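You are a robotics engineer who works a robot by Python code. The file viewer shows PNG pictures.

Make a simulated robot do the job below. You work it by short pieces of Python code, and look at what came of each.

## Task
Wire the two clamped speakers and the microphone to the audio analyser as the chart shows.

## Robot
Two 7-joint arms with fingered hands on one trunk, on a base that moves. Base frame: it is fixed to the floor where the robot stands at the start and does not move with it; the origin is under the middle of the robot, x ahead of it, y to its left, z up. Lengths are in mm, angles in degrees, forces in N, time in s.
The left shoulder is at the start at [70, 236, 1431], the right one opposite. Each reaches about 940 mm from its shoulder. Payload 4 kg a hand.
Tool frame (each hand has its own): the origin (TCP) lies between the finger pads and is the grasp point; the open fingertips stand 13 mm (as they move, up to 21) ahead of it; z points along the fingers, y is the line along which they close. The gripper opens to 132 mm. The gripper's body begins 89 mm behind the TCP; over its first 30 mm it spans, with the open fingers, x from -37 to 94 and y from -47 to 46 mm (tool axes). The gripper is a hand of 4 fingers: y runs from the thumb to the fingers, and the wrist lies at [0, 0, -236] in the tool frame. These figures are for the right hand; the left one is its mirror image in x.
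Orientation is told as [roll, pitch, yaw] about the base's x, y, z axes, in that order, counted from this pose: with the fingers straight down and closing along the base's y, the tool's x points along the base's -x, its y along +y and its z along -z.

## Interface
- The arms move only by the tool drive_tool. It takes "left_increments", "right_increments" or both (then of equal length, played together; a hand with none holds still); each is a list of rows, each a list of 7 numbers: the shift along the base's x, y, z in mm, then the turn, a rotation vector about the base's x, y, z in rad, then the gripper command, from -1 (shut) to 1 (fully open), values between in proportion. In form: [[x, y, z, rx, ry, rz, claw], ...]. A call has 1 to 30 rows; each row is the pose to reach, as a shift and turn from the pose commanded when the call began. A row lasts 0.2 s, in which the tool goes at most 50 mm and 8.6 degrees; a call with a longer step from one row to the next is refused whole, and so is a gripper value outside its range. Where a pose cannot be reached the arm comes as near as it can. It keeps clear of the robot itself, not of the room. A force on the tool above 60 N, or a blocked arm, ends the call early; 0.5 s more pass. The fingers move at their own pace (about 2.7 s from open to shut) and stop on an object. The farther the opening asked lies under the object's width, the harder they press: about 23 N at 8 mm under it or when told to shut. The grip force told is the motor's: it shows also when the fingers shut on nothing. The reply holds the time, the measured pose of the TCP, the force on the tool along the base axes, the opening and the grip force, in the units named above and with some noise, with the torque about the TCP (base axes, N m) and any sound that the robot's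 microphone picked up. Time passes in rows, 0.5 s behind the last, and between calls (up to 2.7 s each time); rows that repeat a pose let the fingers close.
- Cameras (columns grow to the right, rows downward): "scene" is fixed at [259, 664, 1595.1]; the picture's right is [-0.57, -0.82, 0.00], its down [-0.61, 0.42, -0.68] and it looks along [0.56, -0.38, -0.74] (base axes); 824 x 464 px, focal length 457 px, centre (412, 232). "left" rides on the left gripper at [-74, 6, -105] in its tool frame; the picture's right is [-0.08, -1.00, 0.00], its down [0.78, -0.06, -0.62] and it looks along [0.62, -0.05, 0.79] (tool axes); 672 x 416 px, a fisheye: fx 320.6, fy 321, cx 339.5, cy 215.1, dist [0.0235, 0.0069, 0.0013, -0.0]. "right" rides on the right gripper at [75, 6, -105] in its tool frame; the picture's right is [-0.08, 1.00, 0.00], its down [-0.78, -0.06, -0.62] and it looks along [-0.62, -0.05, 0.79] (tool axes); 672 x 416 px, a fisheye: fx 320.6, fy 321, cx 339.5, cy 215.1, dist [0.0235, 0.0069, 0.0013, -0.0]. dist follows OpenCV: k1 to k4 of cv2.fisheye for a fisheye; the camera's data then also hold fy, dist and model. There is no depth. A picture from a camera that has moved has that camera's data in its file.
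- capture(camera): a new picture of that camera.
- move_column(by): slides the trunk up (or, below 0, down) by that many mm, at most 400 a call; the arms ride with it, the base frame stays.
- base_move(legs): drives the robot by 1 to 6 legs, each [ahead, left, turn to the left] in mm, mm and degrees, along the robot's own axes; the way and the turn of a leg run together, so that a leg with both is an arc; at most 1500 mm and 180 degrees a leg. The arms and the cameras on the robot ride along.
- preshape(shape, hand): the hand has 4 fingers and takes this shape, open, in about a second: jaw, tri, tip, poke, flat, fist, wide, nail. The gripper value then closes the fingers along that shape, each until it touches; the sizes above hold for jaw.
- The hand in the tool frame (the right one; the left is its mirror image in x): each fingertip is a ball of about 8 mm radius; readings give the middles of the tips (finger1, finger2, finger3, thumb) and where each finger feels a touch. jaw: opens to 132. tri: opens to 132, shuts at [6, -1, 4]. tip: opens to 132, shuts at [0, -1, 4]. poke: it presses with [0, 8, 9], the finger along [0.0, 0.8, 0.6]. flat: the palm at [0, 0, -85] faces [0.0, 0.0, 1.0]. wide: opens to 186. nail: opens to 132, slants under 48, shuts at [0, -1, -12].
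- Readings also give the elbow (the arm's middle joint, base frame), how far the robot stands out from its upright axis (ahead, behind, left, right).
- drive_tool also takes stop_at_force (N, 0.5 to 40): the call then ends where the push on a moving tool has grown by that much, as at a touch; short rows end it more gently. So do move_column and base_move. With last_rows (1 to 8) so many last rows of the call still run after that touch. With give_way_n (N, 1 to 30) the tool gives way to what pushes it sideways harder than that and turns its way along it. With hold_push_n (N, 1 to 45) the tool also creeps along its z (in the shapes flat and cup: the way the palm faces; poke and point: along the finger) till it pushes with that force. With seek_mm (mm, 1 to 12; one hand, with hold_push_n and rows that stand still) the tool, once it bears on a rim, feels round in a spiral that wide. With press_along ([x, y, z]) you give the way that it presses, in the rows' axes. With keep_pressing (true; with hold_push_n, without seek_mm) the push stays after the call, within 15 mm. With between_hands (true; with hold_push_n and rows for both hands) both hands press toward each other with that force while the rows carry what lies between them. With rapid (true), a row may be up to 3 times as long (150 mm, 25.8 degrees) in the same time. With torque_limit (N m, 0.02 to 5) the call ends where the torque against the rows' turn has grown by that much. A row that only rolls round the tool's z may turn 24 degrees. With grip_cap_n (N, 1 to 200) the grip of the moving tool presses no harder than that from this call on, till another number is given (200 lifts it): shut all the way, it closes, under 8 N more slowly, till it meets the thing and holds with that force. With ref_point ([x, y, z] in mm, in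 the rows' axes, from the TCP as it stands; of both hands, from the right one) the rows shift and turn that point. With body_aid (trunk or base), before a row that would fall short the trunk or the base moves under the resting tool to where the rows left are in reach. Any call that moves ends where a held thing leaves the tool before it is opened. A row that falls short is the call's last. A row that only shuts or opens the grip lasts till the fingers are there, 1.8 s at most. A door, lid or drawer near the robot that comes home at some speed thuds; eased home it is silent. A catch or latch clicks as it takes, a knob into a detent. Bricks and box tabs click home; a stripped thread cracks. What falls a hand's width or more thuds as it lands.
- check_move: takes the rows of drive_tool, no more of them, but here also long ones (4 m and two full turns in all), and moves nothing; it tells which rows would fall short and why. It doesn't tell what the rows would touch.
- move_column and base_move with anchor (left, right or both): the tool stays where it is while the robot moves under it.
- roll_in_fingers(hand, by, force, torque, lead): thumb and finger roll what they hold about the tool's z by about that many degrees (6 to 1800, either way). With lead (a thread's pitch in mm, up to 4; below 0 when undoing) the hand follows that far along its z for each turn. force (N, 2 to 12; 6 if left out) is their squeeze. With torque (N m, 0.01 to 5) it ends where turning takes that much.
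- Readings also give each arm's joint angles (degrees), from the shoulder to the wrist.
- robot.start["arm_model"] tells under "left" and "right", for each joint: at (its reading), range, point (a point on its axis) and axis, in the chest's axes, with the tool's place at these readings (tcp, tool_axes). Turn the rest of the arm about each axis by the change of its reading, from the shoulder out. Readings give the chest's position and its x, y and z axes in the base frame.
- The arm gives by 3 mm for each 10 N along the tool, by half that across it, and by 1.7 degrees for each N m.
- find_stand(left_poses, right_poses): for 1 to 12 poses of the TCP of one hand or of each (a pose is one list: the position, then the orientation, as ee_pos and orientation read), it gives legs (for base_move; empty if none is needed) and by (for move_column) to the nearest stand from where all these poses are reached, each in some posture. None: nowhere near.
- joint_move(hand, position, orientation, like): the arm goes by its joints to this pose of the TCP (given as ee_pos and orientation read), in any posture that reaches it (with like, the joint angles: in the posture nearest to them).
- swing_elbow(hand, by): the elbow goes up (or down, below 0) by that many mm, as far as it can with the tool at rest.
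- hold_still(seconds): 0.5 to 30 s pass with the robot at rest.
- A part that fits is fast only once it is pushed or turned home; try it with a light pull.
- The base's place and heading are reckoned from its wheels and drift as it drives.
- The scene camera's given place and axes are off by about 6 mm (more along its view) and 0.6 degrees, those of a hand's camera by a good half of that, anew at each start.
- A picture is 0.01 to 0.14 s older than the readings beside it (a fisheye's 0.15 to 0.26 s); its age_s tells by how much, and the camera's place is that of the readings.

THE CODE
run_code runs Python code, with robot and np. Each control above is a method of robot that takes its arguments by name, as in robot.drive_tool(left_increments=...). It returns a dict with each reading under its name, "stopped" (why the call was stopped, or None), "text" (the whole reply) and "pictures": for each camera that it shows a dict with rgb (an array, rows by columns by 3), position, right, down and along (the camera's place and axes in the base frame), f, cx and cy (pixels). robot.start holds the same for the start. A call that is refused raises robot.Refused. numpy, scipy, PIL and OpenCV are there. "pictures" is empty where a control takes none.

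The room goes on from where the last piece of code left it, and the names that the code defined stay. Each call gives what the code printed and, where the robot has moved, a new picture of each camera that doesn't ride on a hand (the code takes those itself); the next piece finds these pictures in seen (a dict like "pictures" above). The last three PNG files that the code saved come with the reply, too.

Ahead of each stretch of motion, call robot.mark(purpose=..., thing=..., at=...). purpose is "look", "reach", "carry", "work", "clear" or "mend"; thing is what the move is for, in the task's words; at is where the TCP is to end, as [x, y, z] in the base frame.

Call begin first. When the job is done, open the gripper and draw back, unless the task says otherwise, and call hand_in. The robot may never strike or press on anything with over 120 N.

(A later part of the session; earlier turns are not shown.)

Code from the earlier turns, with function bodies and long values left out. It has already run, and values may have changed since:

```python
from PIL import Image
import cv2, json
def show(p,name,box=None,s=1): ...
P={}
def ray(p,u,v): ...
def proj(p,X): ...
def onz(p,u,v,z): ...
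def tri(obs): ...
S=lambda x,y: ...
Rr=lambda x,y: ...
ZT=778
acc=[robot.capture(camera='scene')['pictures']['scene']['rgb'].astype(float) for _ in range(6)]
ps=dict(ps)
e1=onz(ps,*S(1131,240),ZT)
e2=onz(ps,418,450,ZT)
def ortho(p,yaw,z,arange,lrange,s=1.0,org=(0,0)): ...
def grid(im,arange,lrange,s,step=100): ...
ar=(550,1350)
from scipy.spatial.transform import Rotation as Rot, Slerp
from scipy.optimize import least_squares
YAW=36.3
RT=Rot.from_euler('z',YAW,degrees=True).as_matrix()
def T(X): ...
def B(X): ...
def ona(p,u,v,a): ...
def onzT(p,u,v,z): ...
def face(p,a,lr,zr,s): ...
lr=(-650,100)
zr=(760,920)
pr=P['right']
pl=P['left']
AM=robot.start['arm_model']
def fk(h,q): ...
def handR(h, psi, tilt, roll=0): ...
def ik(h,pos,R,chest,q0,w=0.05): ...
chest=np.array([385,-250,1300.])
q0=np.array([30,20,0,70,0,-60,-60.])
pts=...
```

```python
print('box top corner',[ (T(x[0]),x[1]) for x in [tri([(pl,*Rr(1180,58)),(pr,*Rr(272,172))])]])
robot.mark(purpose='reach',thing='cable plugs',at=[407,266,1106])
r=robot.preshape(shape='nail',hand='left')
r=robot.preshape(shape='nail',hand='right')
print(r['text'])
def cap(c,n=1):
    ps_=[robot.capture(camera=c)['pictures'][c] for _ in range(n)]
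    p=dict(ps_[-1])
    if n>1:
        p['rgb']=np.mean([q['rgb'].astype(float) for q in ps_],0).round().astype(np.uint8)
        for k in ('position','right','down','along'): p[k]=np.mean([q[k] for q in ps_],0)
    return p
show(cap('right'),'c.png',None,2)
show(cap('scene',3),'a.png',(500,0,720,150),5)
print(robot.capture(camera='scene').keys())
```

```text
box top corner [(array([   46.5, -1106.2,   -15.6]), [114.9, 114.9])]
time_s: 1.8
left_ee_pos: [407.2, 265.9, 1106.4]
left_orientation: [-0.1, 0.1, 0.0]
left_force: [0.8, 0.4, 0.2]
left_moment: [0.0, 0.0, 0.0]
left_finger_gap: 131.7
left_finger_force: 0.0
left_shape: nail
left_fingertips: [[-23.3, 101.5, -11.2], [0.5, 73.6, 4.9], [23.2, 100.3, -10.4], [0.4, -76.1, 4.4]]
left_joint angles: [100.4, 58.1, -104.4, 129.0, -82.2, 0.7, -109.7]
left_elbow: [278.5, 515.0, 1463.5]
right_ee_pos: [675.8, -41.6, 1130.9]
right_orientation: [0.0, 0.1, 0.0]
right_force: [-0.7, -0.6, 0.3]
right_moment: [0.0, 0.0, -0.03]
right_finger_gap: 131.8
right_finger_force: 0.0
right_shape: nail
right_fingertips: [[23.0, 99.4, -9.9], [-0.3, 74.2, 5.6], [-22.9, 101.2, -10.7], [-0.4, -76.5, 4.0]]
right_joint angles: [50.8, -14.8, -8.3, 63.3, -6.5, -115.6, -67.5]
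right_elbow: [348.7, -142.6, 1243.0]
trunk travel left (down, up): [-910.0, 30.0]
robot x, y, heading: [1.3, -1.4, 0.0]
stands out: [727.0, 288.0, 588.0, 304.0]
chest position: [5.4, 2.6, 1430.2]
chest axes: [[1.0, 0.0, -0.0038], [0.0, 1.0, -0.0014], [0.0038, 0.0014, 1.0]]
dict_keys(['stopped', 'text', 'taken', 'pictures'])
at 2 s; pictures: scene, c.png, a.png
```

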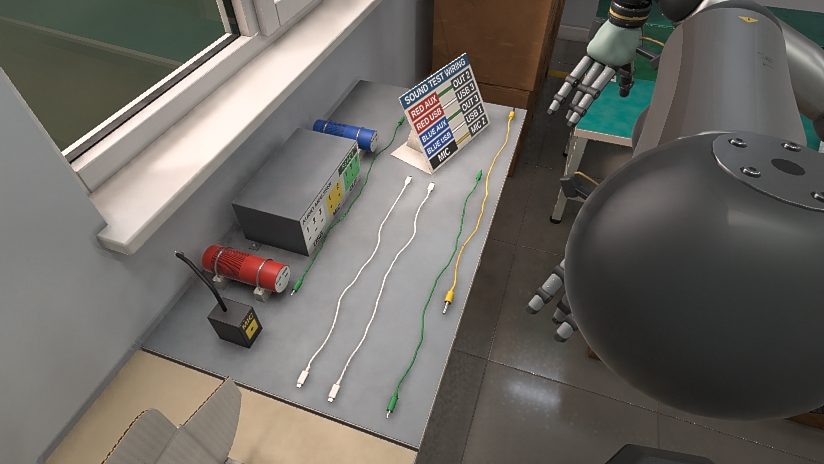

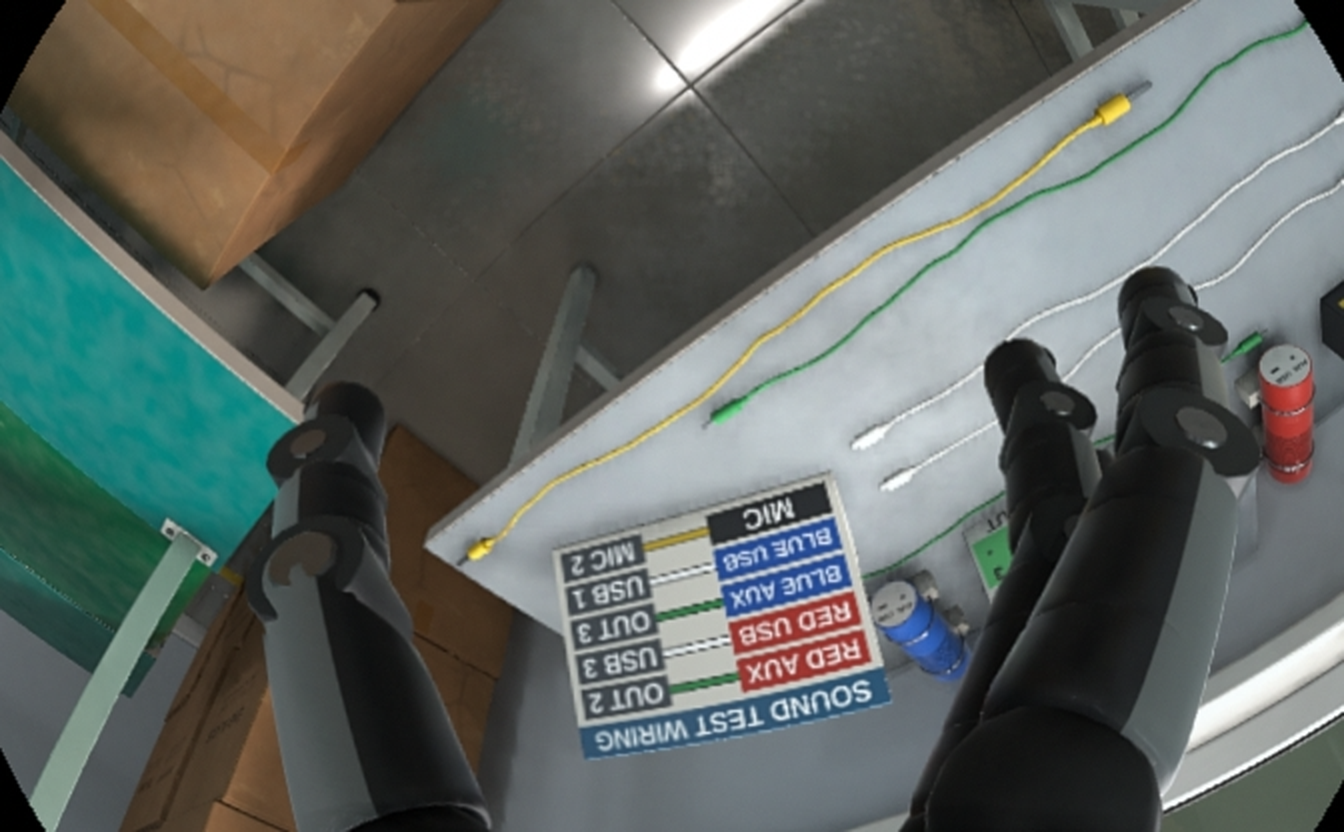

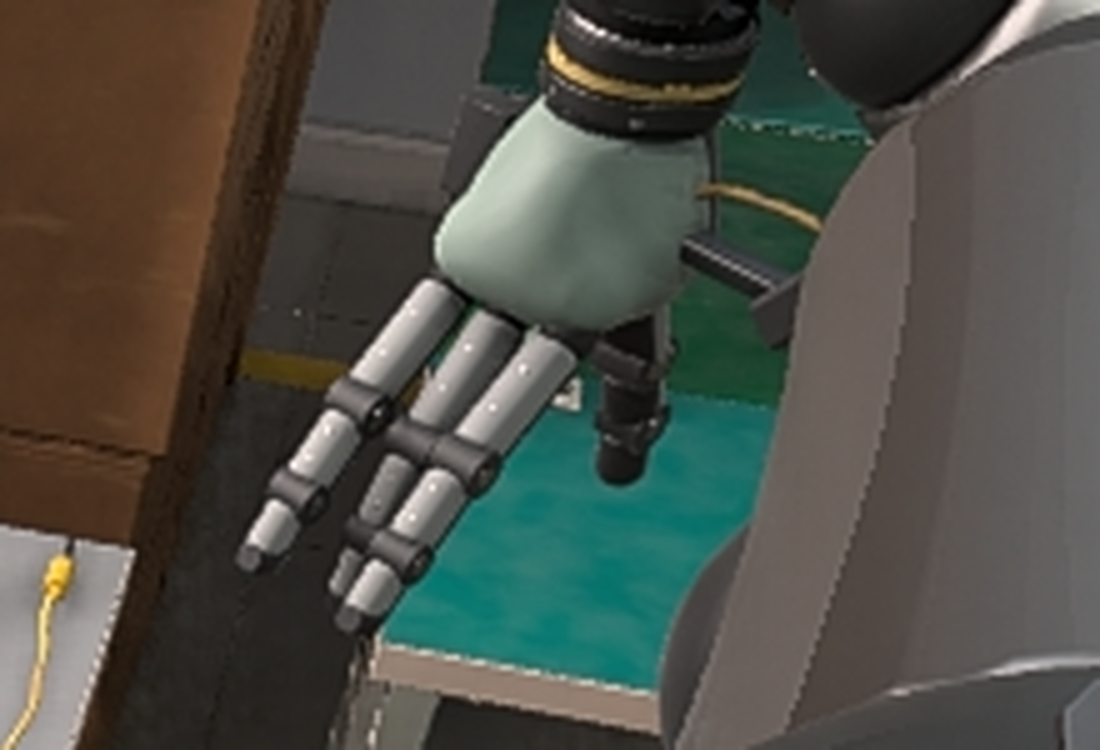

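```python
R0=np.diag([-1.,1,-1])
ST={'r':r}
def ori2R(o): return Rot.from_euler('xyz',o,degrees=True).as_matrix()@R0
def R2ori(R): return Rot.from_matrix(R@R0.T).as_euler('xyz',degrees=True)
def pose(h,r=None):
    r=r or ST['r']; return T(r[h+'_ee_pos']),RT.T@ori2R(r[h+'_orientation'])
GR={'left':1.0,'right':1.0}
def g2c(gap): return float(np.clip(gap/66-1,-1,1))
def path(h,wps,vmax=40,wmax=7.5,n=None,blend=True):
    # wps: list of (pos,R) in table frame; returns sampler of smooth path
    p0,Rs=pose(h);ps_=[p0]+[np.array(w[0],float) for w in wps];Rl=[Rs]
    for w in wps: Rl.append(Rl[-1] if w[1] is None else w[1])
    cost=[max(np.linalg.norm(ps_[i+1]-ps_[i])/vmax,np.degrees(Rot.from_matrix(Rl[i+1]@Rl[i].T).magnitude())/wmax,1e-3) for i in range(len(wps))]
    ts=np.r_[0,np.cumsum(cost)];tot=ts[-1]
    N=n or int(np.ceil(tot+min(2.0,tot)+0.2))
    sl=Slerp(ts,Rot.from_matrix(np.array(Rl)))
    # trapezoid time law
    k=np.arange(1,N+1)-0.5; ramp=min(2.0,N/2); v=np.minimum(1,np.minimum(k/ramp,(N-k)/ramp)); s=np.cumsum(v)/v.sum()*tot
    s=np.clip(s,0,tot)
    P_=np.stack([np.interp(s,ts,[p[j] for p in ps_]) for j in range(3)],1)
    if blend and N>3:
        Q=np.vstack([p0,P_]);P2=P_.copy();P2[:-1]=0.2*Q[:-2]+0.6*Q[1:-1]+0.2*Q[2:];P_=P2
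    return p0,Rs,P_,sl(s).as_matrix()
def rows_of(h,wps,gap=None,gap_from=0,**kw):
    p0,Rs,P_,Rm=path(h,wps,**kw);rows=[]
    for i,(p,R) in enumerate(zip(P_,Rm)):
        g=GR[h] if gap is None or i<gap_from else g2c(gap)
        rows.append([*map(float,B(p-p0)),*map(float,RT@Rot.from_matrix(R@Rs.T).as_rotvec()),g])
    return rows
def rep(r,hs=('left','right')):
    if r.get('stopped'): print('STOPPED',r['stopped'])
    for h in hs:
        p,R=pose(h,r)
        print(h,'t',r['time_s'],'pos',p,'F',T(r[h+'_force']),'M',np.round(T(r[h+'_moment'])*100),'gap',r[h+'_finger_gap'],'grip',r[h+'_finger_force'],'q',np.round(r[h+'_joint angles']),'elb',np.round(T(r[h+'_elbow'])))
    known=('time_s','left_','right_','trunk travel','robot x','stands out','chest ')
    for ln in r['text'].split('\n'):
        if not ln.startswith(known) or 'touch' in ln: print('  |',ln)
def drive(rowsd,quiet=False,**kw):
    r=robot.drive_tool(**{h+'_increments':v for h,v in rowsd.items()},**kw);ST['r']=r
    for h,v in rowsd.items(): GR[h]=v[-1][6]
    if not quiet or r.get('stopped'): rep(r,list(rowsd))
    return r
def go(h,wps,gap=None,gap_from=0,vmax=40,wmax=7.5,n=None,blend=True,check=True,**kw):
    rows=rows_of(h,wps,gap,gap_from,vmax=vmax,wmax=wmax,n=n,blend=blend)
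    assert len(rows)<=30,len(rows)
    return drive({h:rows},**kw)
def chk(h,wps,**kw):
    rows=rows_of(h,wps,**kw);r=robot.check_move(**{h+'_increments':rows});print(len(rows),r['text']);return r
def mark(purpose,thing,at): robot.mark(purpose=purpose,thing=thing,at=[round(float(x),1) for x in B(at)])
chest=np.array([390,-265,1300.])
ready={'left':(np.array([900,-100,930.]),handR('left',-80,8)),'right':(np.array([790,-560,900.]),handR('right',20,15))}
Q={}
for h in ready:
    q,e,pts=ik(h,*ready[h],chest,np.array([25,25,-10,85,0,-80,-120. if h=='left' else -80]));Q[h]=q;print(h,q,e,pts[3],pts[5])
cn=np.array(r['chest position'])
now={h:(ready[h][0]-chest+cn,ready[h][1]) for h in ready}   # in base frame, robot not yet turned
for h in now:
    print(h,now[h][0],R2ori(now[h][1]))
    chk(h,[(T(now[h][0]),RT.T@now[h][1])])
```

```text
left [  12.2   -8.2   -0.5  109.7   -0.  -115.  -167.9] 40.933334710812524 [559.2 -80.9 971.8] [ 879.6  -71.  1135.5]
right [  -7.8   -6.3   14.4  133.5   11.5 -112.7 -135.7] 0.10663859046745663 [ 439.1 -471.9  953.1] [ 732.5 -580.8 1128.3]
left [ 515.4  167.6 1060.2] [ -0.   8. 100.]
16 every row is in reach
left fingertips at the last pose, as now bent (base frame): [[410.0, 173.0, 1069.0], [441.0, 153.0, 1057.0], [418.0, 128.0, 1076.0], [589.0, 179.0, 1057.0]]
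right [ 405.4 -292.4 1030.2] [ -0. -15.  20.]
12 right hand would fall short: row 1, 2, 3, 4, 5, 6, 7, 8, 9, 10, 11, 12 (row 1: joint 6 at its end (1 is at the shoulder); short by 7.0 mm and 1.0 degrees; another posture of the arm reaches the last pose; with body_aid the robot looks for a place from which the rows are in reach)
right fingertips at the last pose, as now bent (base frame): [[346.0, -208.0, 1034.0], [379.0, -223.0, 1026.0], [388.0, -193.0, 1046.0], [430.0, -364.0, 1027.0]]
at 2 s; pictures: scene
```

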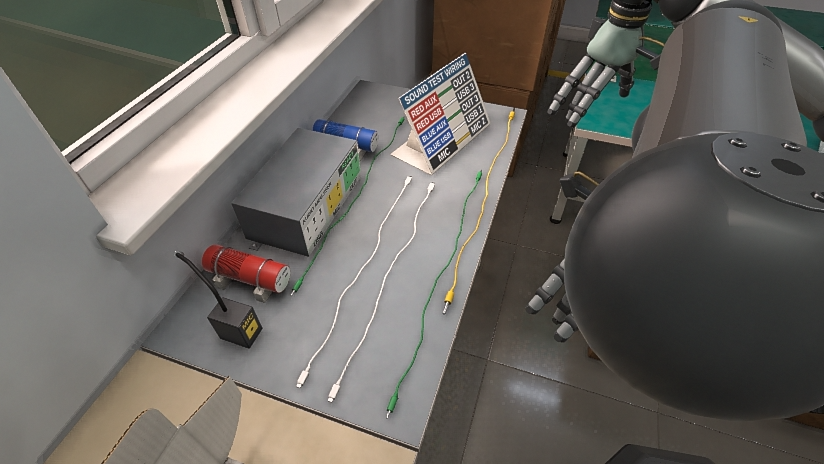

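```python
def family(h,pos,R,chest):
    out=[];rg=np.array(AM[h]['range'])
    for j2 in (0,15,30,45,60):
      for j7 in (-120,-20):
        q0=np.array([25+j2*0.4,j2,-j2*1.2-10,85,20,-80,j7])
        def f(q):
            p,Rq,_=fk(h,q)
            return np.r_[p+chest-pos,300*Rot.from_matrix(Rq@R.T).as_rotvec(),0.3*(q[1]-j2),0.005*(q-q0)]
        r=least_squares(f,q0,bounds=(rg[:,0],rg[:,1]),max_nfev=40)
        e=np.linalg.norm(r.fun[:6])
        if e<2:
            out.append((r.x,min((r.x-rg[:,0]).min(),(rg[:,1]-r.x).min()),fk(h,r.x)[2][3]+chest));break
    return out
keys=[('left','ready',(900,-100,930),-80,8,0),('left','hook',(1035,-138,786),-85,8,0),('left','pickG2',(980,-110,786),45,33,0),('left','redaux',(1027,-61,815),0,33,0),('left','G2R',(970,-480,786),-70,33,0),('left','out2',(1027,-431,816),0,33,0),
('left','W2L',(920,100,786),90,33,0),('left','G1L',(745,87,786),90,20,0),('left','YL',(712,-165,786),90,20,0),('left','blueaux',(1027,-566,813),0,20,-40),
('right','park',(790,-560,900),20,15,0),('right','W2R',(920,-490,786),-90,33,0),('right','usb3',(1027,-257,816),0,33,0),('right','blueusb',(1035,-593,813),0,-12,0),('right','G1R',(745,-572,786),-90,33,0)]
for h,nm,pos,psi,t,ro in keys:
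    print(h,nm)
    for q,m,el in family(h,np.array(pos,float),handR(h,psi,t,ro),chest): print('   ',np.round(q),round(m),np.round(el))
```

```text
left ready
    [ 76.  41. -81. 101. -84.  -7. -22.] 0 [ 731.  173. 1239.]
    [ 82.  41. -91. 102. -78.  -4. -20.] 6 [ 734.  175. 1265.]
    [ 83.  41. -91. 102. -78.  -4. -20.] 6 [ 733.  175. 1266.]
left hook
    [  44.   -0.   -1.   42.  -62.  -80. -112.] 22 [ 719.  -32. 1073.]
    [ 53.   6. -24.  33. -73. -59. -93.] 11 [ 749.   -9. 1114.]
    [ 59.   9. -46.  31. -75. -38. -82.] 9 [ 763.   -2. 1142.]
    [ 62.  10. -59.  32. -75. -27. -76.] 9 [ 769.    1. 1153.]
    [  74.   12. -101.   42.  -64.    6.  -53.] 20 [ 786.   11. 1200.]
left pickG2
    [ 26.  -0. -49.  70.  83. -76. -82.] 1 [626. -55. 998.]
    [ 29.  15. -61.  81.  42. -90. -33.] 25 [ 637.   32. 1011.]
    [ 28.  18. -53.  85.  -0. -91.   2.] 24 [ 633.   51. 1013.]
    [ 28.  18. -53.  85.  -1. -91.   3.] 24 [ 633.   51. 1013.]
    [ 28.  18. -53.  85.  -1. -91.   3.] 24 [ 633.   51. 1013.]
left redaux
    [  9.  -0.  -6.  93.   6. -70. -91.] 23 [543. -34. 964.]
    [ 13.  15. -15.  93. -24. -68. -49.] 38 [563.  51. 980.]
    [ 25.  30. -34.  91. -42. -60. -12.] 42 [ 611.  127. 1032.]
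    [ 49.  41. -70.  90. -44. -47.  18.] 40 [ 674.  174. 1124.]
    [ 58.  42. -84.  91. -42. -43.  26.] 42 [ 695.  177. 1158.]
left G2R
    [ 55.  -7. -76.  46. -45. -18. -41.] 16 [ 740. -103. 1113.]
    [ 60.  -6. -88.  48. -42. -11. -30.] 17 [ 752. -101. 1132.]
    [ 60.  -6. -88.  48. -42. -11. -30.] 17 [ 752. -100. 1132.]
    [ 60.  -6. -88.  48. -41. -11. -30.] 17 [ 752.  -99. 1132.]
    [ 60.  -6. -88.  49. -41. -11. -30.] 17 [ 752.  -98. 1132.]
left out2
    [ 48. -13. -67.  50. -22. -66.  -3.] 10 [ 709. -139. 1088.]
    [ 48. -13. -67.  50. -22. -66.  -2.] 10 [ 710. -138. 1088.]
    [ 48. -13. -67.  50. -23. -66.  -2.] 10 [ 710. -137. 1088.]
    [ 48. -13. -67.  50. -23. -66.  -2.] 10 [ 710. -137. 1088.]
    [ 48. -13. -67.  51. -23. -66.  -2.] 10 [ 710. -136. 1088.]
left W2L
    [  24.   10.   -0.   70.  -84. -114.   79.] 0 [ 625.   27. 1002.]
    [  21.   15.   -9.   77.  -62. -108.   64.] 7 [605.  56. 999.]
    [  28.   28.  -52.   79.   54. -106.  -18.] 9 [ 620.  111. 1029.]
    [  27.   28.  -51.   80.   52. -106.  -16.] 9 [ 618.  112. 1028.]
    [  27.   28.  -51.   80.   52. -106.  -16.] 9 [ 618.  112. 1028.]
left G1L
    [ -11.    0.   18.  116.  -59. -109.   39.] 6 [421. -21. 954.]
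    [ -16.   15.    2.  118.  -20. -104.   22.] 11 [395.  60. 970.]
    [ -13.   30.  -17.  118.   22. -105.    2.] 10 [414. 135. 997.]
    [   3.   45.  -48.  115.   68. -111.  -18.] 4 [ 492.  198. 1041.]
    [  15.   49.  -65.  113.   84. -115.  -23.] 0 [ 533.  212. 1064.]
left YL
left blueaux
right park
    [  -9.   -0.    9.  133.   22. -113. -138.] 2 [ 433. -507.  952.]
    [  -9.   15.   -3.  133.   46. -115. -144.] 0 [ 435. -591.  963.]
    [  -9.   19.   -6.  133.   52. -115. -145.] 0 [ 437. -611.  969.]
    [ 27.  67. -38. 131. -84. -29.  29.] 0 [ 549. -814. 1174.]
right W2R
    [  24.    4.  -20.   74.  -54. -115.   69.] 0 [ 624. -516.  996.]
    [  27.   15.  -46.   80.    8. -111.   27.] 4 [ 629. -572. 1006.]
    [  33.   17.  -62.   77.   41. -113.    4.] 2 [ 655. -578. 1025.]
    [  33.   17.  -62.   77.   41. -113.    4.] 2 [ 655. -578. 1025.]
    [  33.   17.  -62.   77.   41. -113.    4.] 2 [ 655. -579. 1025.]
right usb3
    [ 25.  -0. -45.  79.  20. -72. -64.] 23 [ 620. -480.  994.]
    [ 51.  11. -71.  75. -48. -61.  25.] 34 [ 731. -542. 1091.]
    [ 53.  12. -74.  74. -49. -60.  28.] 35 [ 736. -542. 1098.]
    [ 53.  12. -74.  74. -49. -60.  28.] 35 [ 737. -543. 1099.]
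    [ 53.  12. -74.  75. -49. -60.  28.] 35 [ 737. -543. 1100.]
right blueusb
    [  62.    2.    5.   12.   48.  -84. -141.] 10 [ 777. -519. 1168.]
    [ 62.  13.  -0.  12. -48. -85. -54.] 10 [ 768. -578. 1168.]
    [ 64.  13.  -3.   8. -48. -82. -54.] 6 [ 773. -577. 1179.]
    [ 64.  13.  -3.   8. -48. -82. -54.] 6 [ 773. -578. 1179.]
    [ 64.  13.  -3.   8. -48. -82. -54.] 6 [ 773. -578. 1179.]
right G1R
    [  -8.   21.  -18.  114.  -33. -115.   52.] 0 [ 441. -618.  971.]
    [  -7.   22.  -19.  114.  -31. -115.   51.] 0 [ 443. -623.  973.]
    [  -4.   30.  -30.  115.  -11. -114.   42.] 1 [ 461. -663.  990.]
    [  11.   42.  -58.  114.   30. -115.   24.] 0 [ 524. -713. 1031.]
    [  12.   42.  -59.  114.   31. -115.   24.] 0 [ 527. -715. 1033.]
at 2 s; pictures: none, as the robot has not moved
```

```python
AXS={h:np.array(AM[h]['axis'])/np.linalg.norm(AM[h]['axis'],axis=1)[:,None] for h in AM}
PTS={h:np.array(AM[h]['point']) for h in AM}
RG={h:np.array(AM[h]['range']) for h in AM}
def rod(a,t):
    K=np.array([[0,-a[2],a[1]],[a[2],0,-a[0]],[-a[1],a[0],0]]);return np.eye(3)+np.sin(t)*K+(1-np.cos(t))*K@K
def fkj(h,q):
    R=np.eye(3);t=np.zeros(3);pts=[];ax=[]
    for i in range(7):
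        p=PTS[h][i];pts.append(R@p+t);ax.append(R@AXS[h][i])
        Ri=rod(AXS[h][i],np.radians(q[i]-AM[h]['at'][i]));t=R@(p-Ri@p)+t;R=R@Ri
    tcp=R@np.array(AM[h]['tcp'])+t;pts=np.array(pts);ax=np.array(ax)
    J=np.vstack([np.cross(ax,tcp-pts).T,300*ax.T])*np.pi/180
    return tcp,R@np.array(AM[h]['tool_axes']).T,pts,J
def ik2(h,pos,R,chest,q,it=60,ns=0.0):
    q=np.array(q,float);rg=RG[h];mid=rg.mean(1);half=(rg[:,1]-rg[:,0])/2
    for k in range(it):
        p,Rq,pts,J=fkj(h,q)
        e=np.r_[pos-chest-p,300*Rot.from_matrix(R@Rq.T).as_rotvec()]
        if np.linalg.norm(e)<0.3 and ns==0: break
        Jp=J.T@np.linalg.inv(J@J.T+0.05*np.eye(6));dq=Jp@e
        if ns and k<it-8:
            u=(q-mid)/half;dq+=(np.eye(7)-Jp@J)@(-ns*u**5*100/half)
        dq*=min(1,20/np.abs(dq).max());q=np.clip(q+dq,rg[:,0],rg[:,1])
    return q,np.linalg.norm(e),pts+chest
rng=np.random.default_rng(0)
def sols(h,pos,R,chest,n=24):
    out=[]
    for i in range(n):
        q0=rng.uniform([0,-10,-130,40,-80,-110,-160],[120,90,20,120,80,40,160])
        q,e,pts=ik2(h,np.array(pos,float),R,chest,q0,50,ns=10)
        if e<1.5 and not any(np.abs(q-o[0]).max()<25 for o in out): out.append((q,min((q-RG[h][:,0]).min(),(RG[h][:,1]-q).min()),pts[3]))
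    return sorted(out,key=lambda o:-o[1])
for cz in (1280,1400):
  print('=====',cz)
  for h,nm,pos,psi,t,ro in keys:
    print(h,nm)
    for q,m,el in sols(h,pos,handR(h,psi,t,ro),np.array([410,-265,cz]),12)[:3]: print('   ',np.round(q),round(m),np.round(el))
```

```text
===== 1280
left ready
    [ 104.   40. -117.  110.  -62.    6.  -11.] 22 [ 753.  171. 1336.]
left hook
    [  79.   17. -107.   56.  -61.    8.  -43.] 23 [ 807.   42. 1206.]
    [  34.   -8.   11.   62.  -46.  -96. -134.] 15 [ 693.  -75. 1012.]
    [ 36. -10.  -8.  58.  58. -95. 140.] 13 [ 703.  -98. 1025.]
left pickG2
    [ 28.  20. -56.  91.  10. -95.  -5.] 20 [646.  63. 992.]
    [ 26.  16. -43.  89. -38. -96.  31.] 19 [646.  46. 987.]
    [  81.    9. -121.   82.  -75.  -32.  125.] 9 [ 816.   -3. 1213.]
left redaux
    [ 57.  44. -81.  97. -47. -46.  30.] 37 [ 705.  189. 1140.]
    [ 31.  37. -43.  96. -51. -57.   6.] 33 [ 646.  159. 1044.]
    [  7.   4.  -7. 100.  -2. -74. -80.] 27 [549. -11. 941.]
left G2R
    [ 64.  -3. -93.  59. -41. -12. -21.] 20 [ 784.  -79. 1127.]
    [ 36. -11. -38.  57. -48. -49. -71.] 12 [ 692. -116. 1021.]
left out2
    [ 47. -11. -66.  58. -30. -71.   5.] 12 [ 731. -125. 1064.]
    [ 35. -16. -59.  59.  21. -73. -50.] 7 [ 678. -151. 1024.]
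left W2L
    [  19.   30.  -38.   91.   22. -108.    6.] 7 [601. 127. 997.]
    [  86.   26. -130.   82.  -77.  -15.  152.] 7 [ 796.   97. 1238.]
    [  14.   21.  -16.   91.  -29. -108.   38.] 7 [587.  85. 972.]
left G1L
    [ -18.   29.  -12.  124.   15. -107.    6.] 8 [411. 131. 979.]
    [ -19.   14.    3.  124.  -18. -107.   19.] 8 [396.  57. 953.]
    [  84.   49. -127.  120.  -75.  -30.  165.] 7 [ 719.  213. 1239.]
left YL
    [  91.   -5. -133.  113.  -68.   -7. -154.] 14 [ 819.  -87. 1264.]
left blueaux
    [ 61. -17. -90.  37. -28.  -9.  45.] 6 [ 759. -161. 1126.]
    [ 52. -18. -65.  36. -31. -21.  19.] 5 [ 738. -163. 1094.]
    [ 43. -21. -42.  38. -27. -34.  -8.] 2 [ 708. -175. 1066.]
right park
    [ 80.  77. -97. 137. -68. -23.  36.] 7 [ 583. -833. 1257.]
    [-48. 122.  17. 138. -39. -20.  40.] 6 [ 638. -792. 1386.]
    [120. -15. 145. 138.  46. -20.  54.] 2 [ 781. -431. 1431.]
right W2R
    [  24.   17.  -43.   88.    2. -115.   31.] 0 [ 635. -581.  980.]
right usb3
    [ 39.  11. -56.  83. -43. -73.   7.] 34 [ 707. -542. 1023.]
    [ 27.   7. -49.  87.  -0. -78. -40.] 30 [ 653. -519.  981.]
    [  73.   10. -102.   80.  -58.  -44.   63.] 26 [ 806. -530. 1176.]
right blueusb
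    [ 57.  12.  11.  23. -68. -96. -37.] 16 [ 775. -583. 1122.]
    [  84.   12. -144.   31.  -62.   47.   28.] 3 [ 814. -557. 1223.]
right G1R
===== 1400
left ready
    [  81.   39. -107.  100.  -61.   -8.  -22.] 23 [ 757.  166. 1347.]
    [   8.  -14.   10.  104.  -22. -111. -158.] 4 [ 554. -112. 1071.]
    [  13.    8.  -22.  101.   51. -114.  163.] 1 [ 579.    4. 1070.]
left hook
    [  66.    2. -119.   25.  -49.   20.  -50.] 23 [ 786.  -48. 1245.]
    [ 48. -17.  32.  24.  49. -55. 130.] 6 [ 744. -117. 1196.]
left pickG2
    [ 41.  16. -74.  65. -45. -72.  60.] 39 [ 707.   36. 1150.]
    [ 28.  16. -62.  71.   1. -78.  11.] 37 [ 649.   38. 1107.]
    [ 21.   7. -54.  66.  43. -72. -35.] 30 [ 618.  -15. 1083.]
left redaux
    [ 27.  33. -54.  81. -21. -48. -15.] 56 [ 630.  137. 1138.]
    [ 55.  37. -97.  81. -23. -39.  21.] 50 [ 715.  154. 1229.]
    [ 10.  17. -23.  82.  -9. -54. -55.] 40 [ 565.   57. 1076.]
left G2R
    [ 51. -19. -91.  19. -32.   0. -43.] 4 [ 723. -173. 1201.]
    [  38.  -19.  -33.   24.  -27.  -32. -100.] 4 [ 693. -163. 1162.]
left out2
    [ 41. -21. -68.  29.   0. -52. -20.] 2 [ 689. -184. 1172.]
left W2L
    [ 22.  24. -33.  67. -40. -88.  62.] 27 [ 623.   94. 1111.]
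    [ 18.  20. -40.  68.  36. -89.  -5.] 26 [ 604.   68. 1093.]
    [ 18.  23. -35.  71.  -1. -90.  28.] 25 [ 600.   90. 1099.]
left G1L
    [-17.  24. -11. 105.  -9. -89.  27.] 26 [ 409.  107. 1087.]
    [-16.  26. -21. 104.  29. -89.  -2.] 26 [ 418.  109. 1087.]
    [-15.  23.  -5. 103. -42. -89.  52.] 26 [ 422.  100. 1082.]
left YL
    [   2.   17.  -55.   99.   -1. -103.   55.] 12 [ 505.   44. 1062.]
    [  -2.   11.  -42.   97.  -33. -104.   75.] 11 [ 486.   17. 1056.]
    [   9.   19.  -70.   97.   35. -104.   33.] 11 [ 542.   52. 1069.]
left blueaux
right park
    [ 17.  67. -47. 122. -60. -38.  11.] 22 [ 540. -813. 1256.]
    [ 44.  72. -80. 123. -51. -35.  15.] 21 [ 575. -822. 1303.]
    [ -15.  -15.   18.  125.   15.  -95. -147.] 8 [ 417. -424. 1065.]
right W2R
    [ 26.   8. -57.  58.  50. -95.  -4.] 20 [ 645. -522. 1097.]
    [ 27.  10. -39.  60. -44. -96.  74.] 19 [ 655. -542. 1105.]
    [ 25.  11. -53.  64.  25. -97.  18.] 18 [ 638. -545. 1095.]
right usb3
    [ 47.  10. -84.  65. -27. -54.  16.] 33 [ 733. -529. 1167.]
    [ 27.   4. -56.  67.   5. -60. -38.] 27 [ 649. -503. 1098.]
right blueusb
right G1R
    [  -0.   34.  -46.  101.    1. -100.   45.] 15 [ 495. -676. 1098.]
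    [  -4.   27.  -31.   99.  -37. -101.   69.] 14 [ 481. -647. 1083.]
at 2 s; pictures: none, as the robot has not moved
```

```python
chest=np.array([415,-275,1340.])
ready={'left':(np.array([920,-90,930.]),handR('left',-80,8)),'right':(np.array([800,-560,910.]),handR('right',10,25))}
cn=np.array(ST['r']['chest position'])
now={h:(ready[h][0]-chest+cn,ready[h][1]) for h in ready}
q,e,pts=ik2('right',*ready['right'],chest,[20,60,-47,120,-55,-40,11]);print(q,e,pts[3])
c=chk('left',[(T(now['left'][0]),RT.T@now['left'][1])])
robot.mark(purpose='reach',thing='cable plugs',at=list(map(float,now['left'][0])))
ST['r']=robot.preshape(shape='tip',hand='left');ST['r']=robot.preshape(shape='tip',hand='right')
r=go('left',[(T(now['left'][0]),RT.T@now['left'][1])],gap=22)
print(r['left_fingertips'])
robot.mark(purpose='reach',thing='cable plugs',at=list(map(float,now['right'][0])))
r=robot.joint_move(hand='right',position=list(map(float,now['right'][0])),orientation=list(map(float,R2ori(now['right'][1]))),like=list(map(float,q)));ST['r']=r
print(r['text'])
show(cap('left'),'b.png',None,2)
```

```text
[ 15.1  74.2 -43.5 136.2 -55.9 -44.6  25.8] 0.21992390884800467 [ 531.9 -840.9 1234.6]
16 every row is in reach
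left fingertips at the last pose, as now bent (base frame): [[405.0, 193.0, 1029.0], [436.0, 173.0, 1017.0], [413.0, 148.0, 1036.0], [584.0, 199.0, 1017.0]]
left t 8.0 pos [ 519.3 -150.7 1022.7] F [-0.2  0.3  1.5] M [-3.  2.  2.] gap 21.8 grip 0.1 q [  90.   43. -107.  104.  -66.   -2.  -20.] elb [ 546.  158. 1419.]
  | left joints allow a turn about the tool's z of: [160.0, -190.0]
[[-23.2, 101.7, -10.3], [0.4, 18.1, 5.1], [23.8, 100.7, -10.3], [-0.1, -21.1, 2.6]]
time_s: 12.5
left_ee_pos: [509.0, 184.1, 1021.7]
left_orientation: [0.2, 7.7, 99.9]
left_force: [0.3, 0.3, 0.5]
left_moment: [0.02, 0.01, -0.02]
left_finger_gap: 21.8
left_finger_force: 0.1
left_shape: tip
left_fingertips: [[-23.2, 101.7, -10.3], [0.4, 18.1, 5.1], [23.8, 100.7, -10.3], [-0.1, -21.1, 2.6]]
left_joint angles: [89.5, 42.6, -107.5, 103.4, -65.4, -1.6, -20.3]
left_elbow: [346.5, 450.0, 1421.3]
right_ee_pos: [390.3, -282.3, 998.8]
right_orientation: [-0.1, -25.0, 9.9]
right_force: [-0.1, 0.2, 0.6]
right_moment: [0.0, 0.03, -0.03]
right_finger_gap: 131.7
right_finger_force: 0.1
right_shape: tip
right_fingertips: [[22.8, 102.0, -10.7], [-0.3, 74.2, 5.6], [-23.1, 101.8, -10.1], [-0.4, -76.5, 4.0]]
right_joint angles: [13.0, 73.6, -41.5, 136.5, -56.0, -45.5, 25.4]
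right_elbow: [117.2, -564.1, 1323.5]
trunk travel left (down, up): [-910.0, 30.0]
robot x, y, heading: [1.3, -1.4, 0.0]
stands out: [573.0, 288.0, 525.0, 641.0]
chest position: [3.2, 0.1, 1433.1]
chest axes: [[1.0, 0.0, -0.0028], [0.0, 1.0, 0.0005], [0.0028, -0.0005, 1.0]]
at 12 s; pictures: scene, b.png
```

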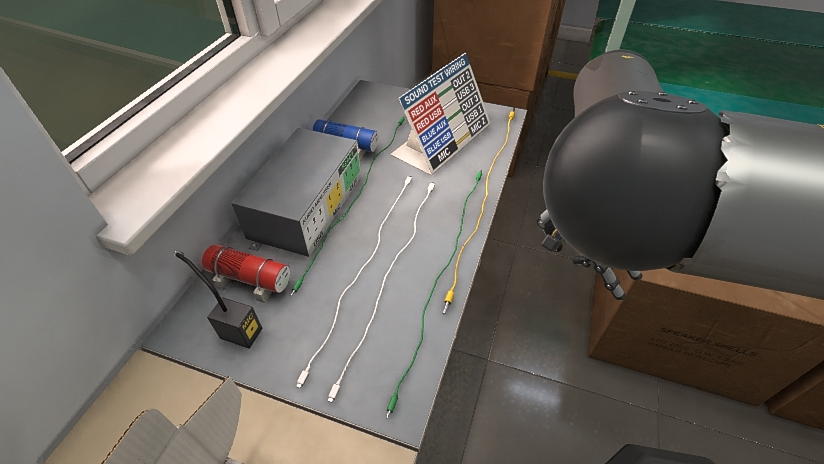

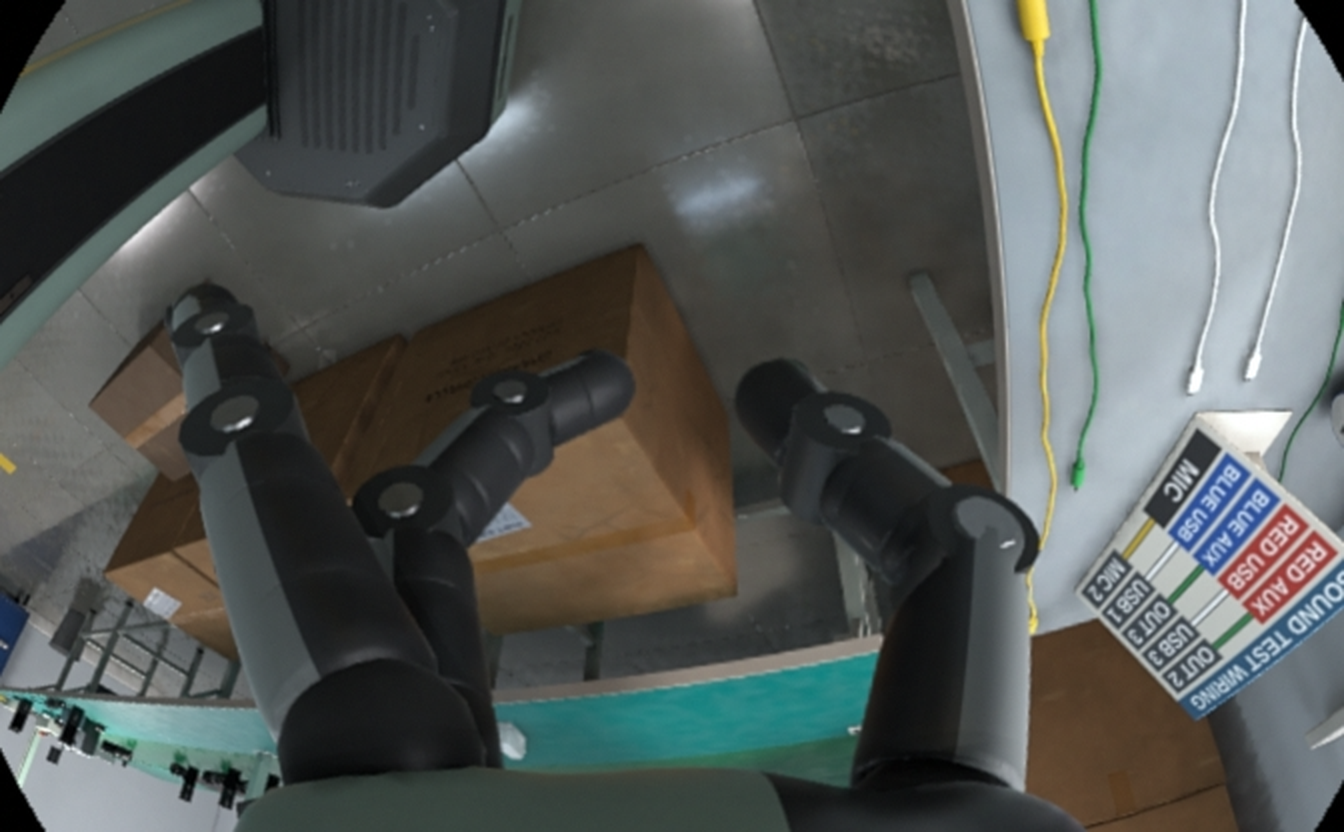

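```python
CAM={'left':dict(position=np.array([-74,6,-105.])),'right':dict(position=np.array([75,6,-105.]))}
def tocam_tool(p,h,r=None):
    # picture with its camera expressed in the tool frame
    r=r or ST['r'];R=ori2R(r[h+'_orientation']);o=np.array(r[h+'_ee_pos'])
    q=dict(p);q['position']=R.T@(p['position']-o)
    for k in ('right','down','along'): q[k]=R.T@p[k]
    return q
pl1=cap('left',3);pt=tocam_tool(pl1,'left');print({k:np.round(pt[k]*(1 if k=='position' else 1000),1) for k in ('position','right','down','along')})
def onx(p,u,v,x):
    o,d=ray(p,u,v);return o+d*(x-o[0])/d[0]
for nm,q,x in [('fDIP',(511,391),-10),('fPIP',(401,499),-11),('ftip',(605,380),0),('tDIP',(843,419),-11),('tPIP',(985,530),-12),('ttip',(772,395),0)]: print(nm,onx(pt,*Rr(*q),x))
print('box corner',T(onz(pl1,*Rr(641,244),0)),'leg',T(onz(pl1,*Rr(918,275),0)))
x,y,_=B([415,-275,0]);th=np.radians(YAW);M=np.array([[np.sin(th),-(1-np.cos(th))],[1-np.cos(th),np.sin(th)]])/th
d=np.linalg.solve(M,[x-1.3,y+1.4]);print(x,y,d)
mark('reach','cable plugs',ready['left'][0])
r=robot.base_move(legs=[[float(d[0]),float(d[1]),YAW]]);ST['r']=r;rep(r);print(r['robot x, y, heading'],T(r['chest position']))
```

```text
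{'position': array([ -75.1,    8.1, -104.5]), 'right': array([ -76.3, -997.1,    0.7]), 'down': array([ 784.4,  -60.6, -617.4]), 'along': array([615.6, -46.6, 786.7])}
fDIP [-10.   33.1 -12.8]
fPIP [-11.   43.5 -42.4]
ftip [ 0.  18.1  7.2]
tDIP [-11.  -25.6 -16.4]
tPIP [-12.  -42.9 -43.5]
ttip [  0.  -17.1   5.6]
box corner [ 232.6 -612.5    0. ] leg [ 744.5 -875.7    0. ]
497.2638613029194 24.05519158333423 [ 487.3 -132.5]
left t 16.0 pos [ 922.2  -93.2 1022.4] F [-0.7  0.3  0.2] M [ 1. -3. -4.] gap 21.8 grip 0.1 q [  90.   43. -108.  104.  -65.   -2.  -20.] elb [ 763.  171. 1421.]
right t 16.0 pos [ 801.9 -559.9 1000.3] F [-0.7 -0.4  0.3] M [ 1.  3. -1.] gap 131.7 grip 0.1 q [ 13.  74. -42. 137. -56. -46.  26.] elb [ 531. -836. 1324.]
[496.6, 26.2, 35.9] [ 417.3 -275.4 1431.3]
at 16 s; pictures: scene
```

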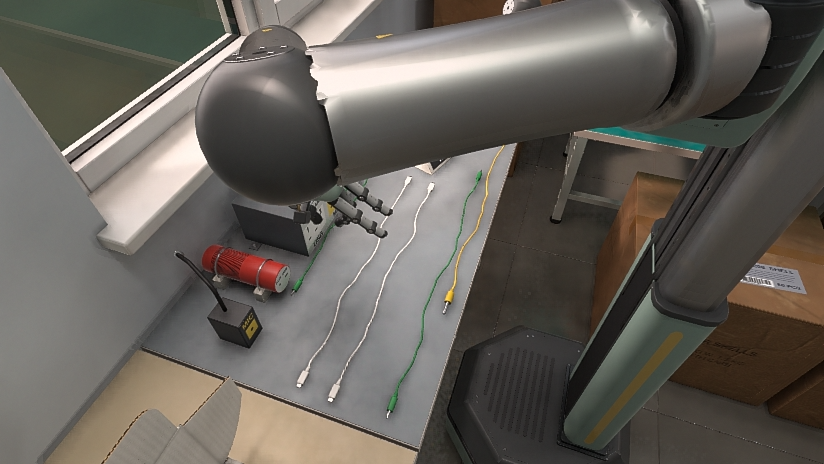

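```python
V={}
V['l1']=cap('left',6);V['r1']=cap('right',6)
mark('reach','green cable',ready['left'][0])
r=robot.move_column(by=-90);ST['r']=r;rep(r);print(T(r['chest position']))
V['l2']=cap('left',6);V['r2']=cap('right',6)
for h,k in (('left','l2'),('right','r2')):
    pt=tocam_tool(V[k],h);print({k:np.round(pt[k]*(1 if k=='position' else 1000),1) for k in ('position','right','down','along')})
print(robot.capture(camera='left')['text'])
def showr(p,name,box=None,s=2):
    im=Image.fromarray(p['rgb'])
    if box: im=im.crop(box)
    im.resize((int(im.width*s),int(im.height*s)),Image.LANCZOS).save(name)
show(V['r1'],'a.png',None,2);show(V['r2'],'b.png',None,2);show(V['l2'],'c.png',None,2)
```

```text
left t 17.6 pos [923.8 -93.2 933.1] F [ 0.1 -0.2  0.2] M [ 1.  1. -5.] gap 21.8 grip 0.1 q [  90.   43. -108.  104.  -65.   -1.  -20.] elb [ 764.  169. 1330.]
right t 17.6 pos [ 802.9 -559.4  911.1] F [ 0.4 -0.5  0. ] M [-1. -2.  2.] gap 131.7 grip 0.1 q [ 13.  74. -42. 137. -56. -45.  26.] elb [ 530. -840. 1233.]
[ 417.3 -275.4 1340.7]
{'position': array([ -74.7,    7.6, -105.4]), 'right': array([ -77.8, -996.9,    0.8]), 'down': array([ 784.1,  -61.7, -617.5]), 'along': array([615.7, -47.4, 786.6])}
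{'position': array([  75.3,    6.7, -105.2]), 'right': array([-75.8, 997.1,   1.1]), 'down': array([-785.7,  -59.1, -615.7]), 'along': array([-614. ,  -47.5,  788. ])}
taken
at 18 s; pictures: scene, a.png, b.png, c.png
```

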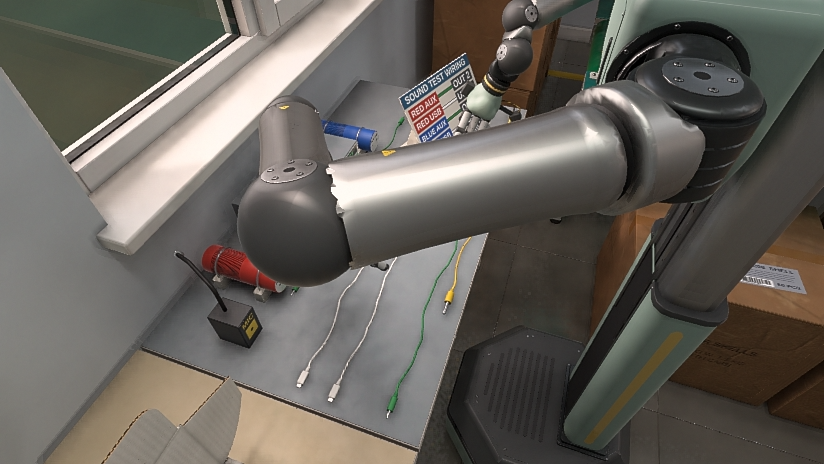

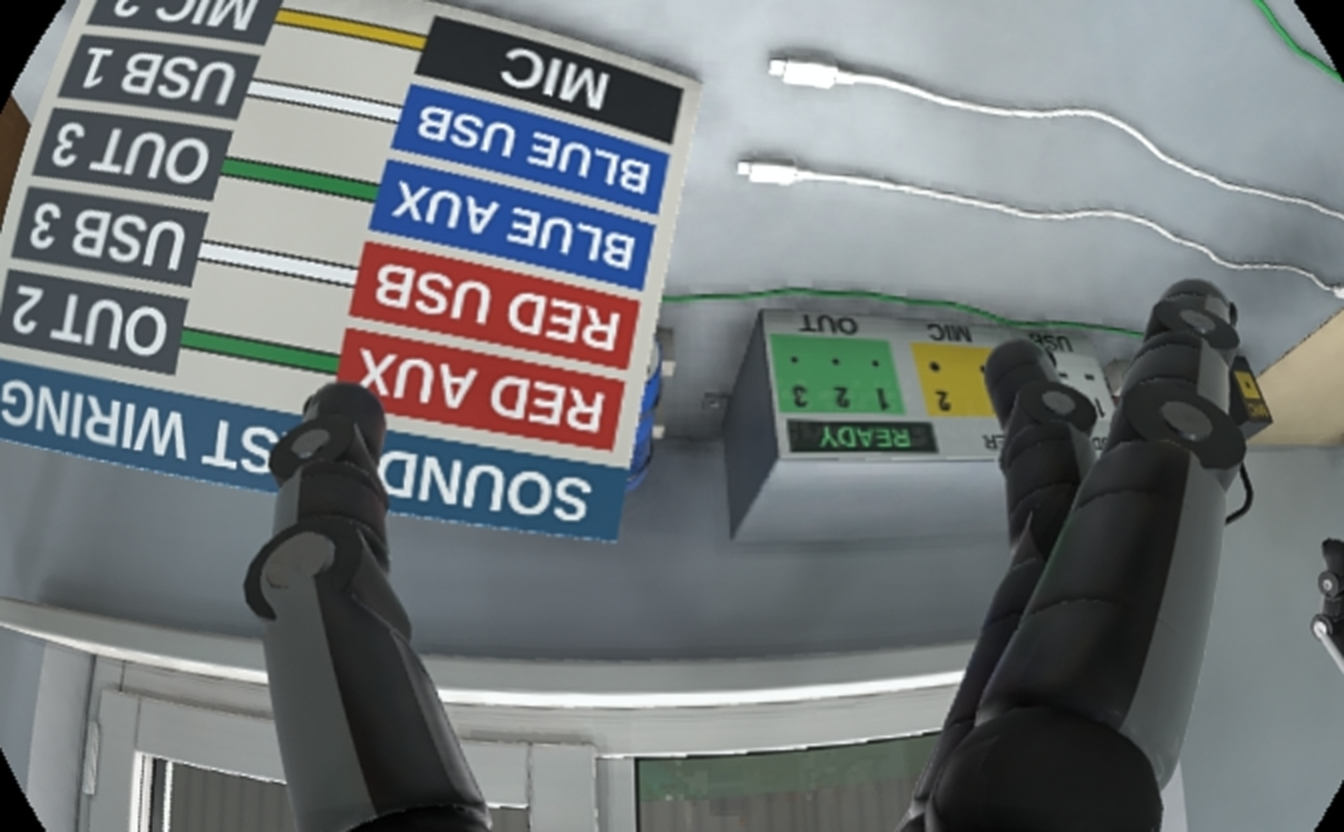

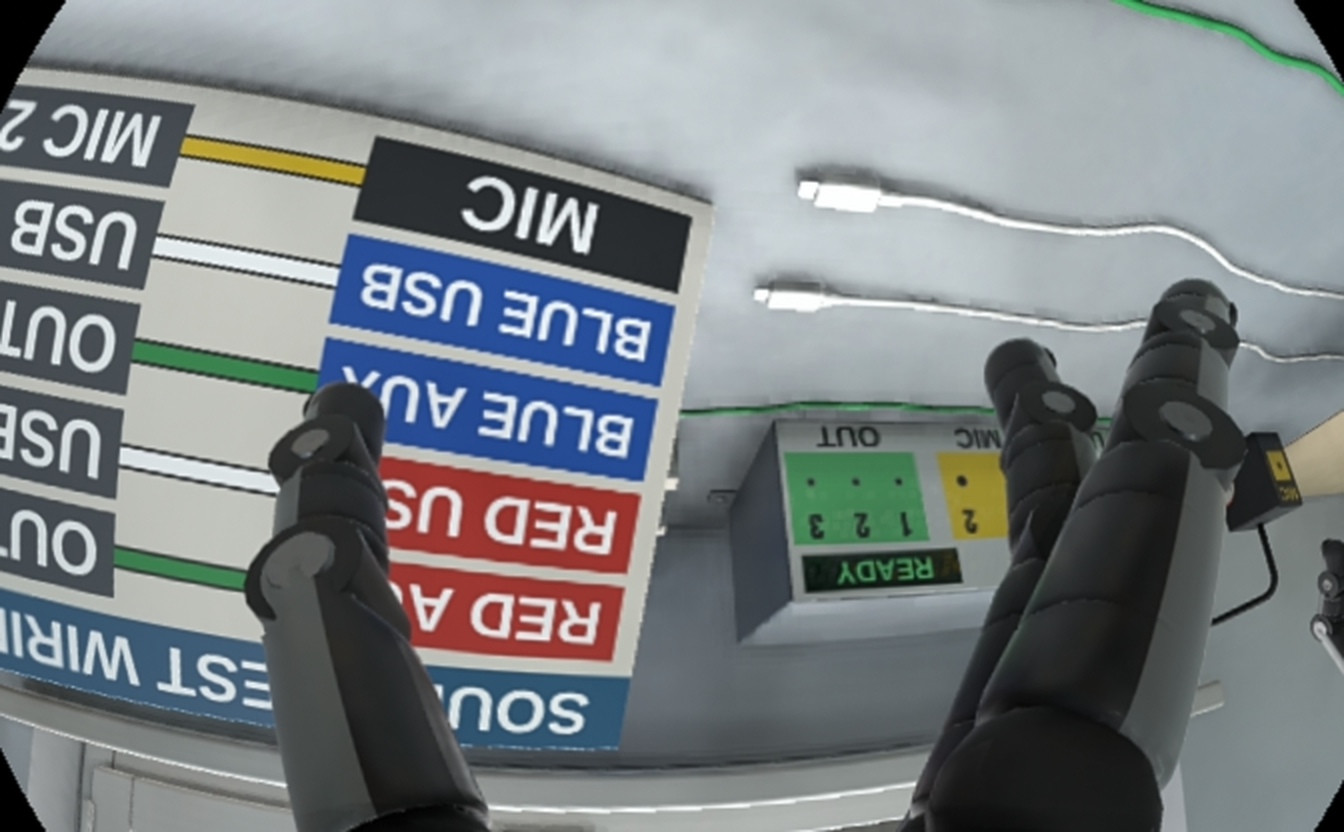

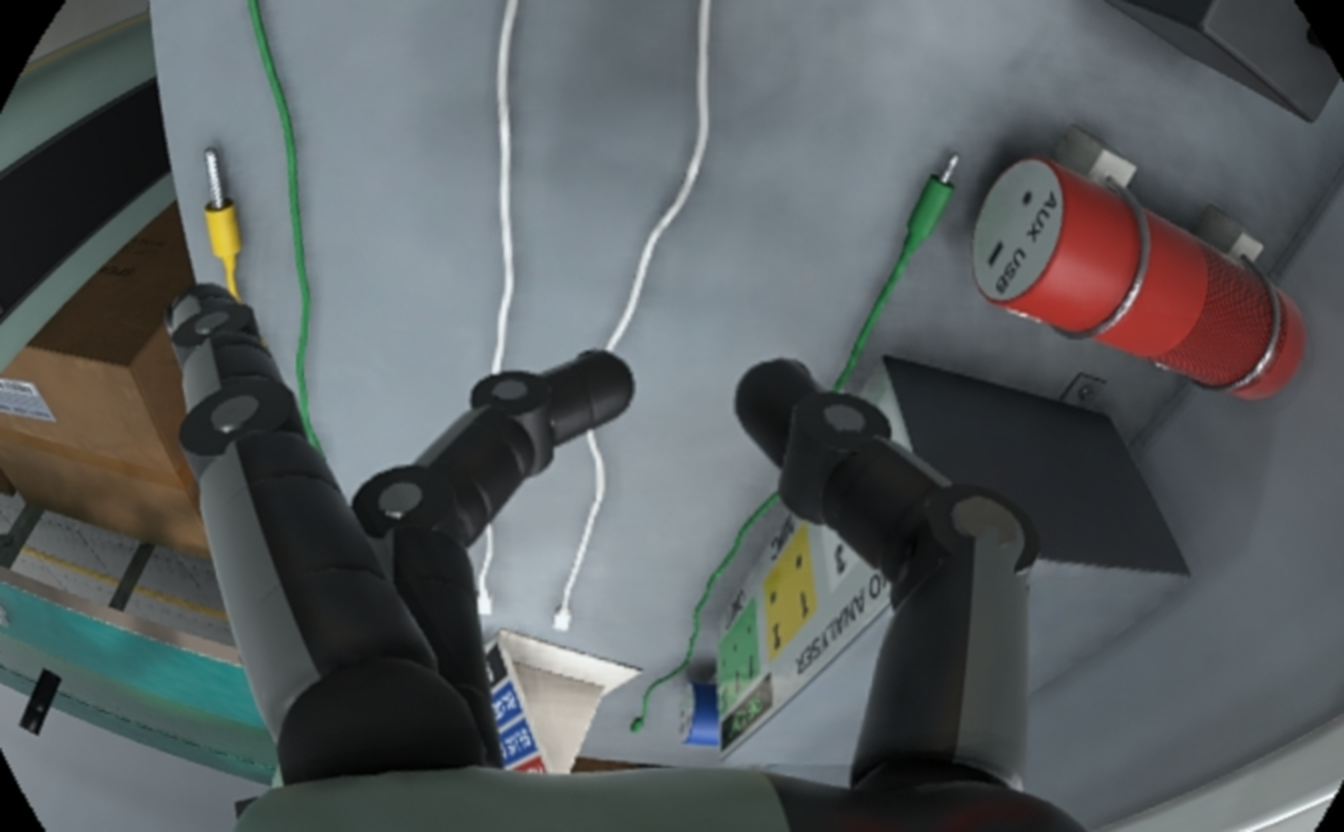

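```python
cp=[robot.capture(camera='left')['pictures']['left'] for _ in range(10)]
print('pos noise',np.std([c['position'] for c in cp],0)*10,'dir noise mrad',np.std([c['along'] for c in cp],0)*1000)
def TT(obs):
    X,e=tri([(V[k] if isinstance(k,str) else k,*Rr(*uv)) for k,uv in obs]);return T(X),e
for nm,a,b in [('out3',(794,359),(810,482)),('out2',(835,361),(855,482)),('out1',(875,364),(898,482)),('mic2',(935,367),(962,481)),('anaBR',(762,310),(776,421)),('anaTR',(778,458),(792,601)),('chartTL',(618,542),(619,749)),('chartBL',(702,80),(713,207)),('W1Rtip',(770,67),(798,188)),('W2Rtip',(738,168),(754,294)),('mic',(1246,383),(1278,465))]:
    print(nm,*TT([('r1',a),('r2',b)]))
show(V['l1'],'a.png',None,2)
def orthoT(p,z,ar,lr,s): return ortho(p,YAW,z,ar,lr,s)
ar=(880,1160);lr=(-260,60)
Image.fromarray(grid(orthoT(V['l2'],781,ar,lr,4),ar,lr,4,50)).save('b.png')
```

```text
pos noise [0. 0. 0.] dir noise mrad [0. 0. 0.]
out3 [1042.1 -451.7  828. ] [0.1, 0.1]
out2 [1042.3 -421.9  827.9] [0.2, 0.2]
out1 [1045.1 -390.4  826.9] [0.2, 0.2]
mic2 [1045.3 -341.5  826.5] [0.2, 0.2]
anaBR [1047.  -468.2  783.3] [0.4, 0.4]
anaTR [1042.3 -470.5  901.8] [0.3, 0.3]
chartTL [ 963.8 -569.5  979.8] [0.1, 0.1]
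chartBL [ 857.4 -536.6  793.6] [0.3, 0.3]
W1Rtip [ 850.8 -503.9  786. ] [0.1, 0.1]
W2Rtip [ 916.1 -509.   787.1] [0.1, 0.1]
mic [1042.6   42.5  819. ] [0.3, 0.3]
at 18 s; pictures: a.png, b.png
```

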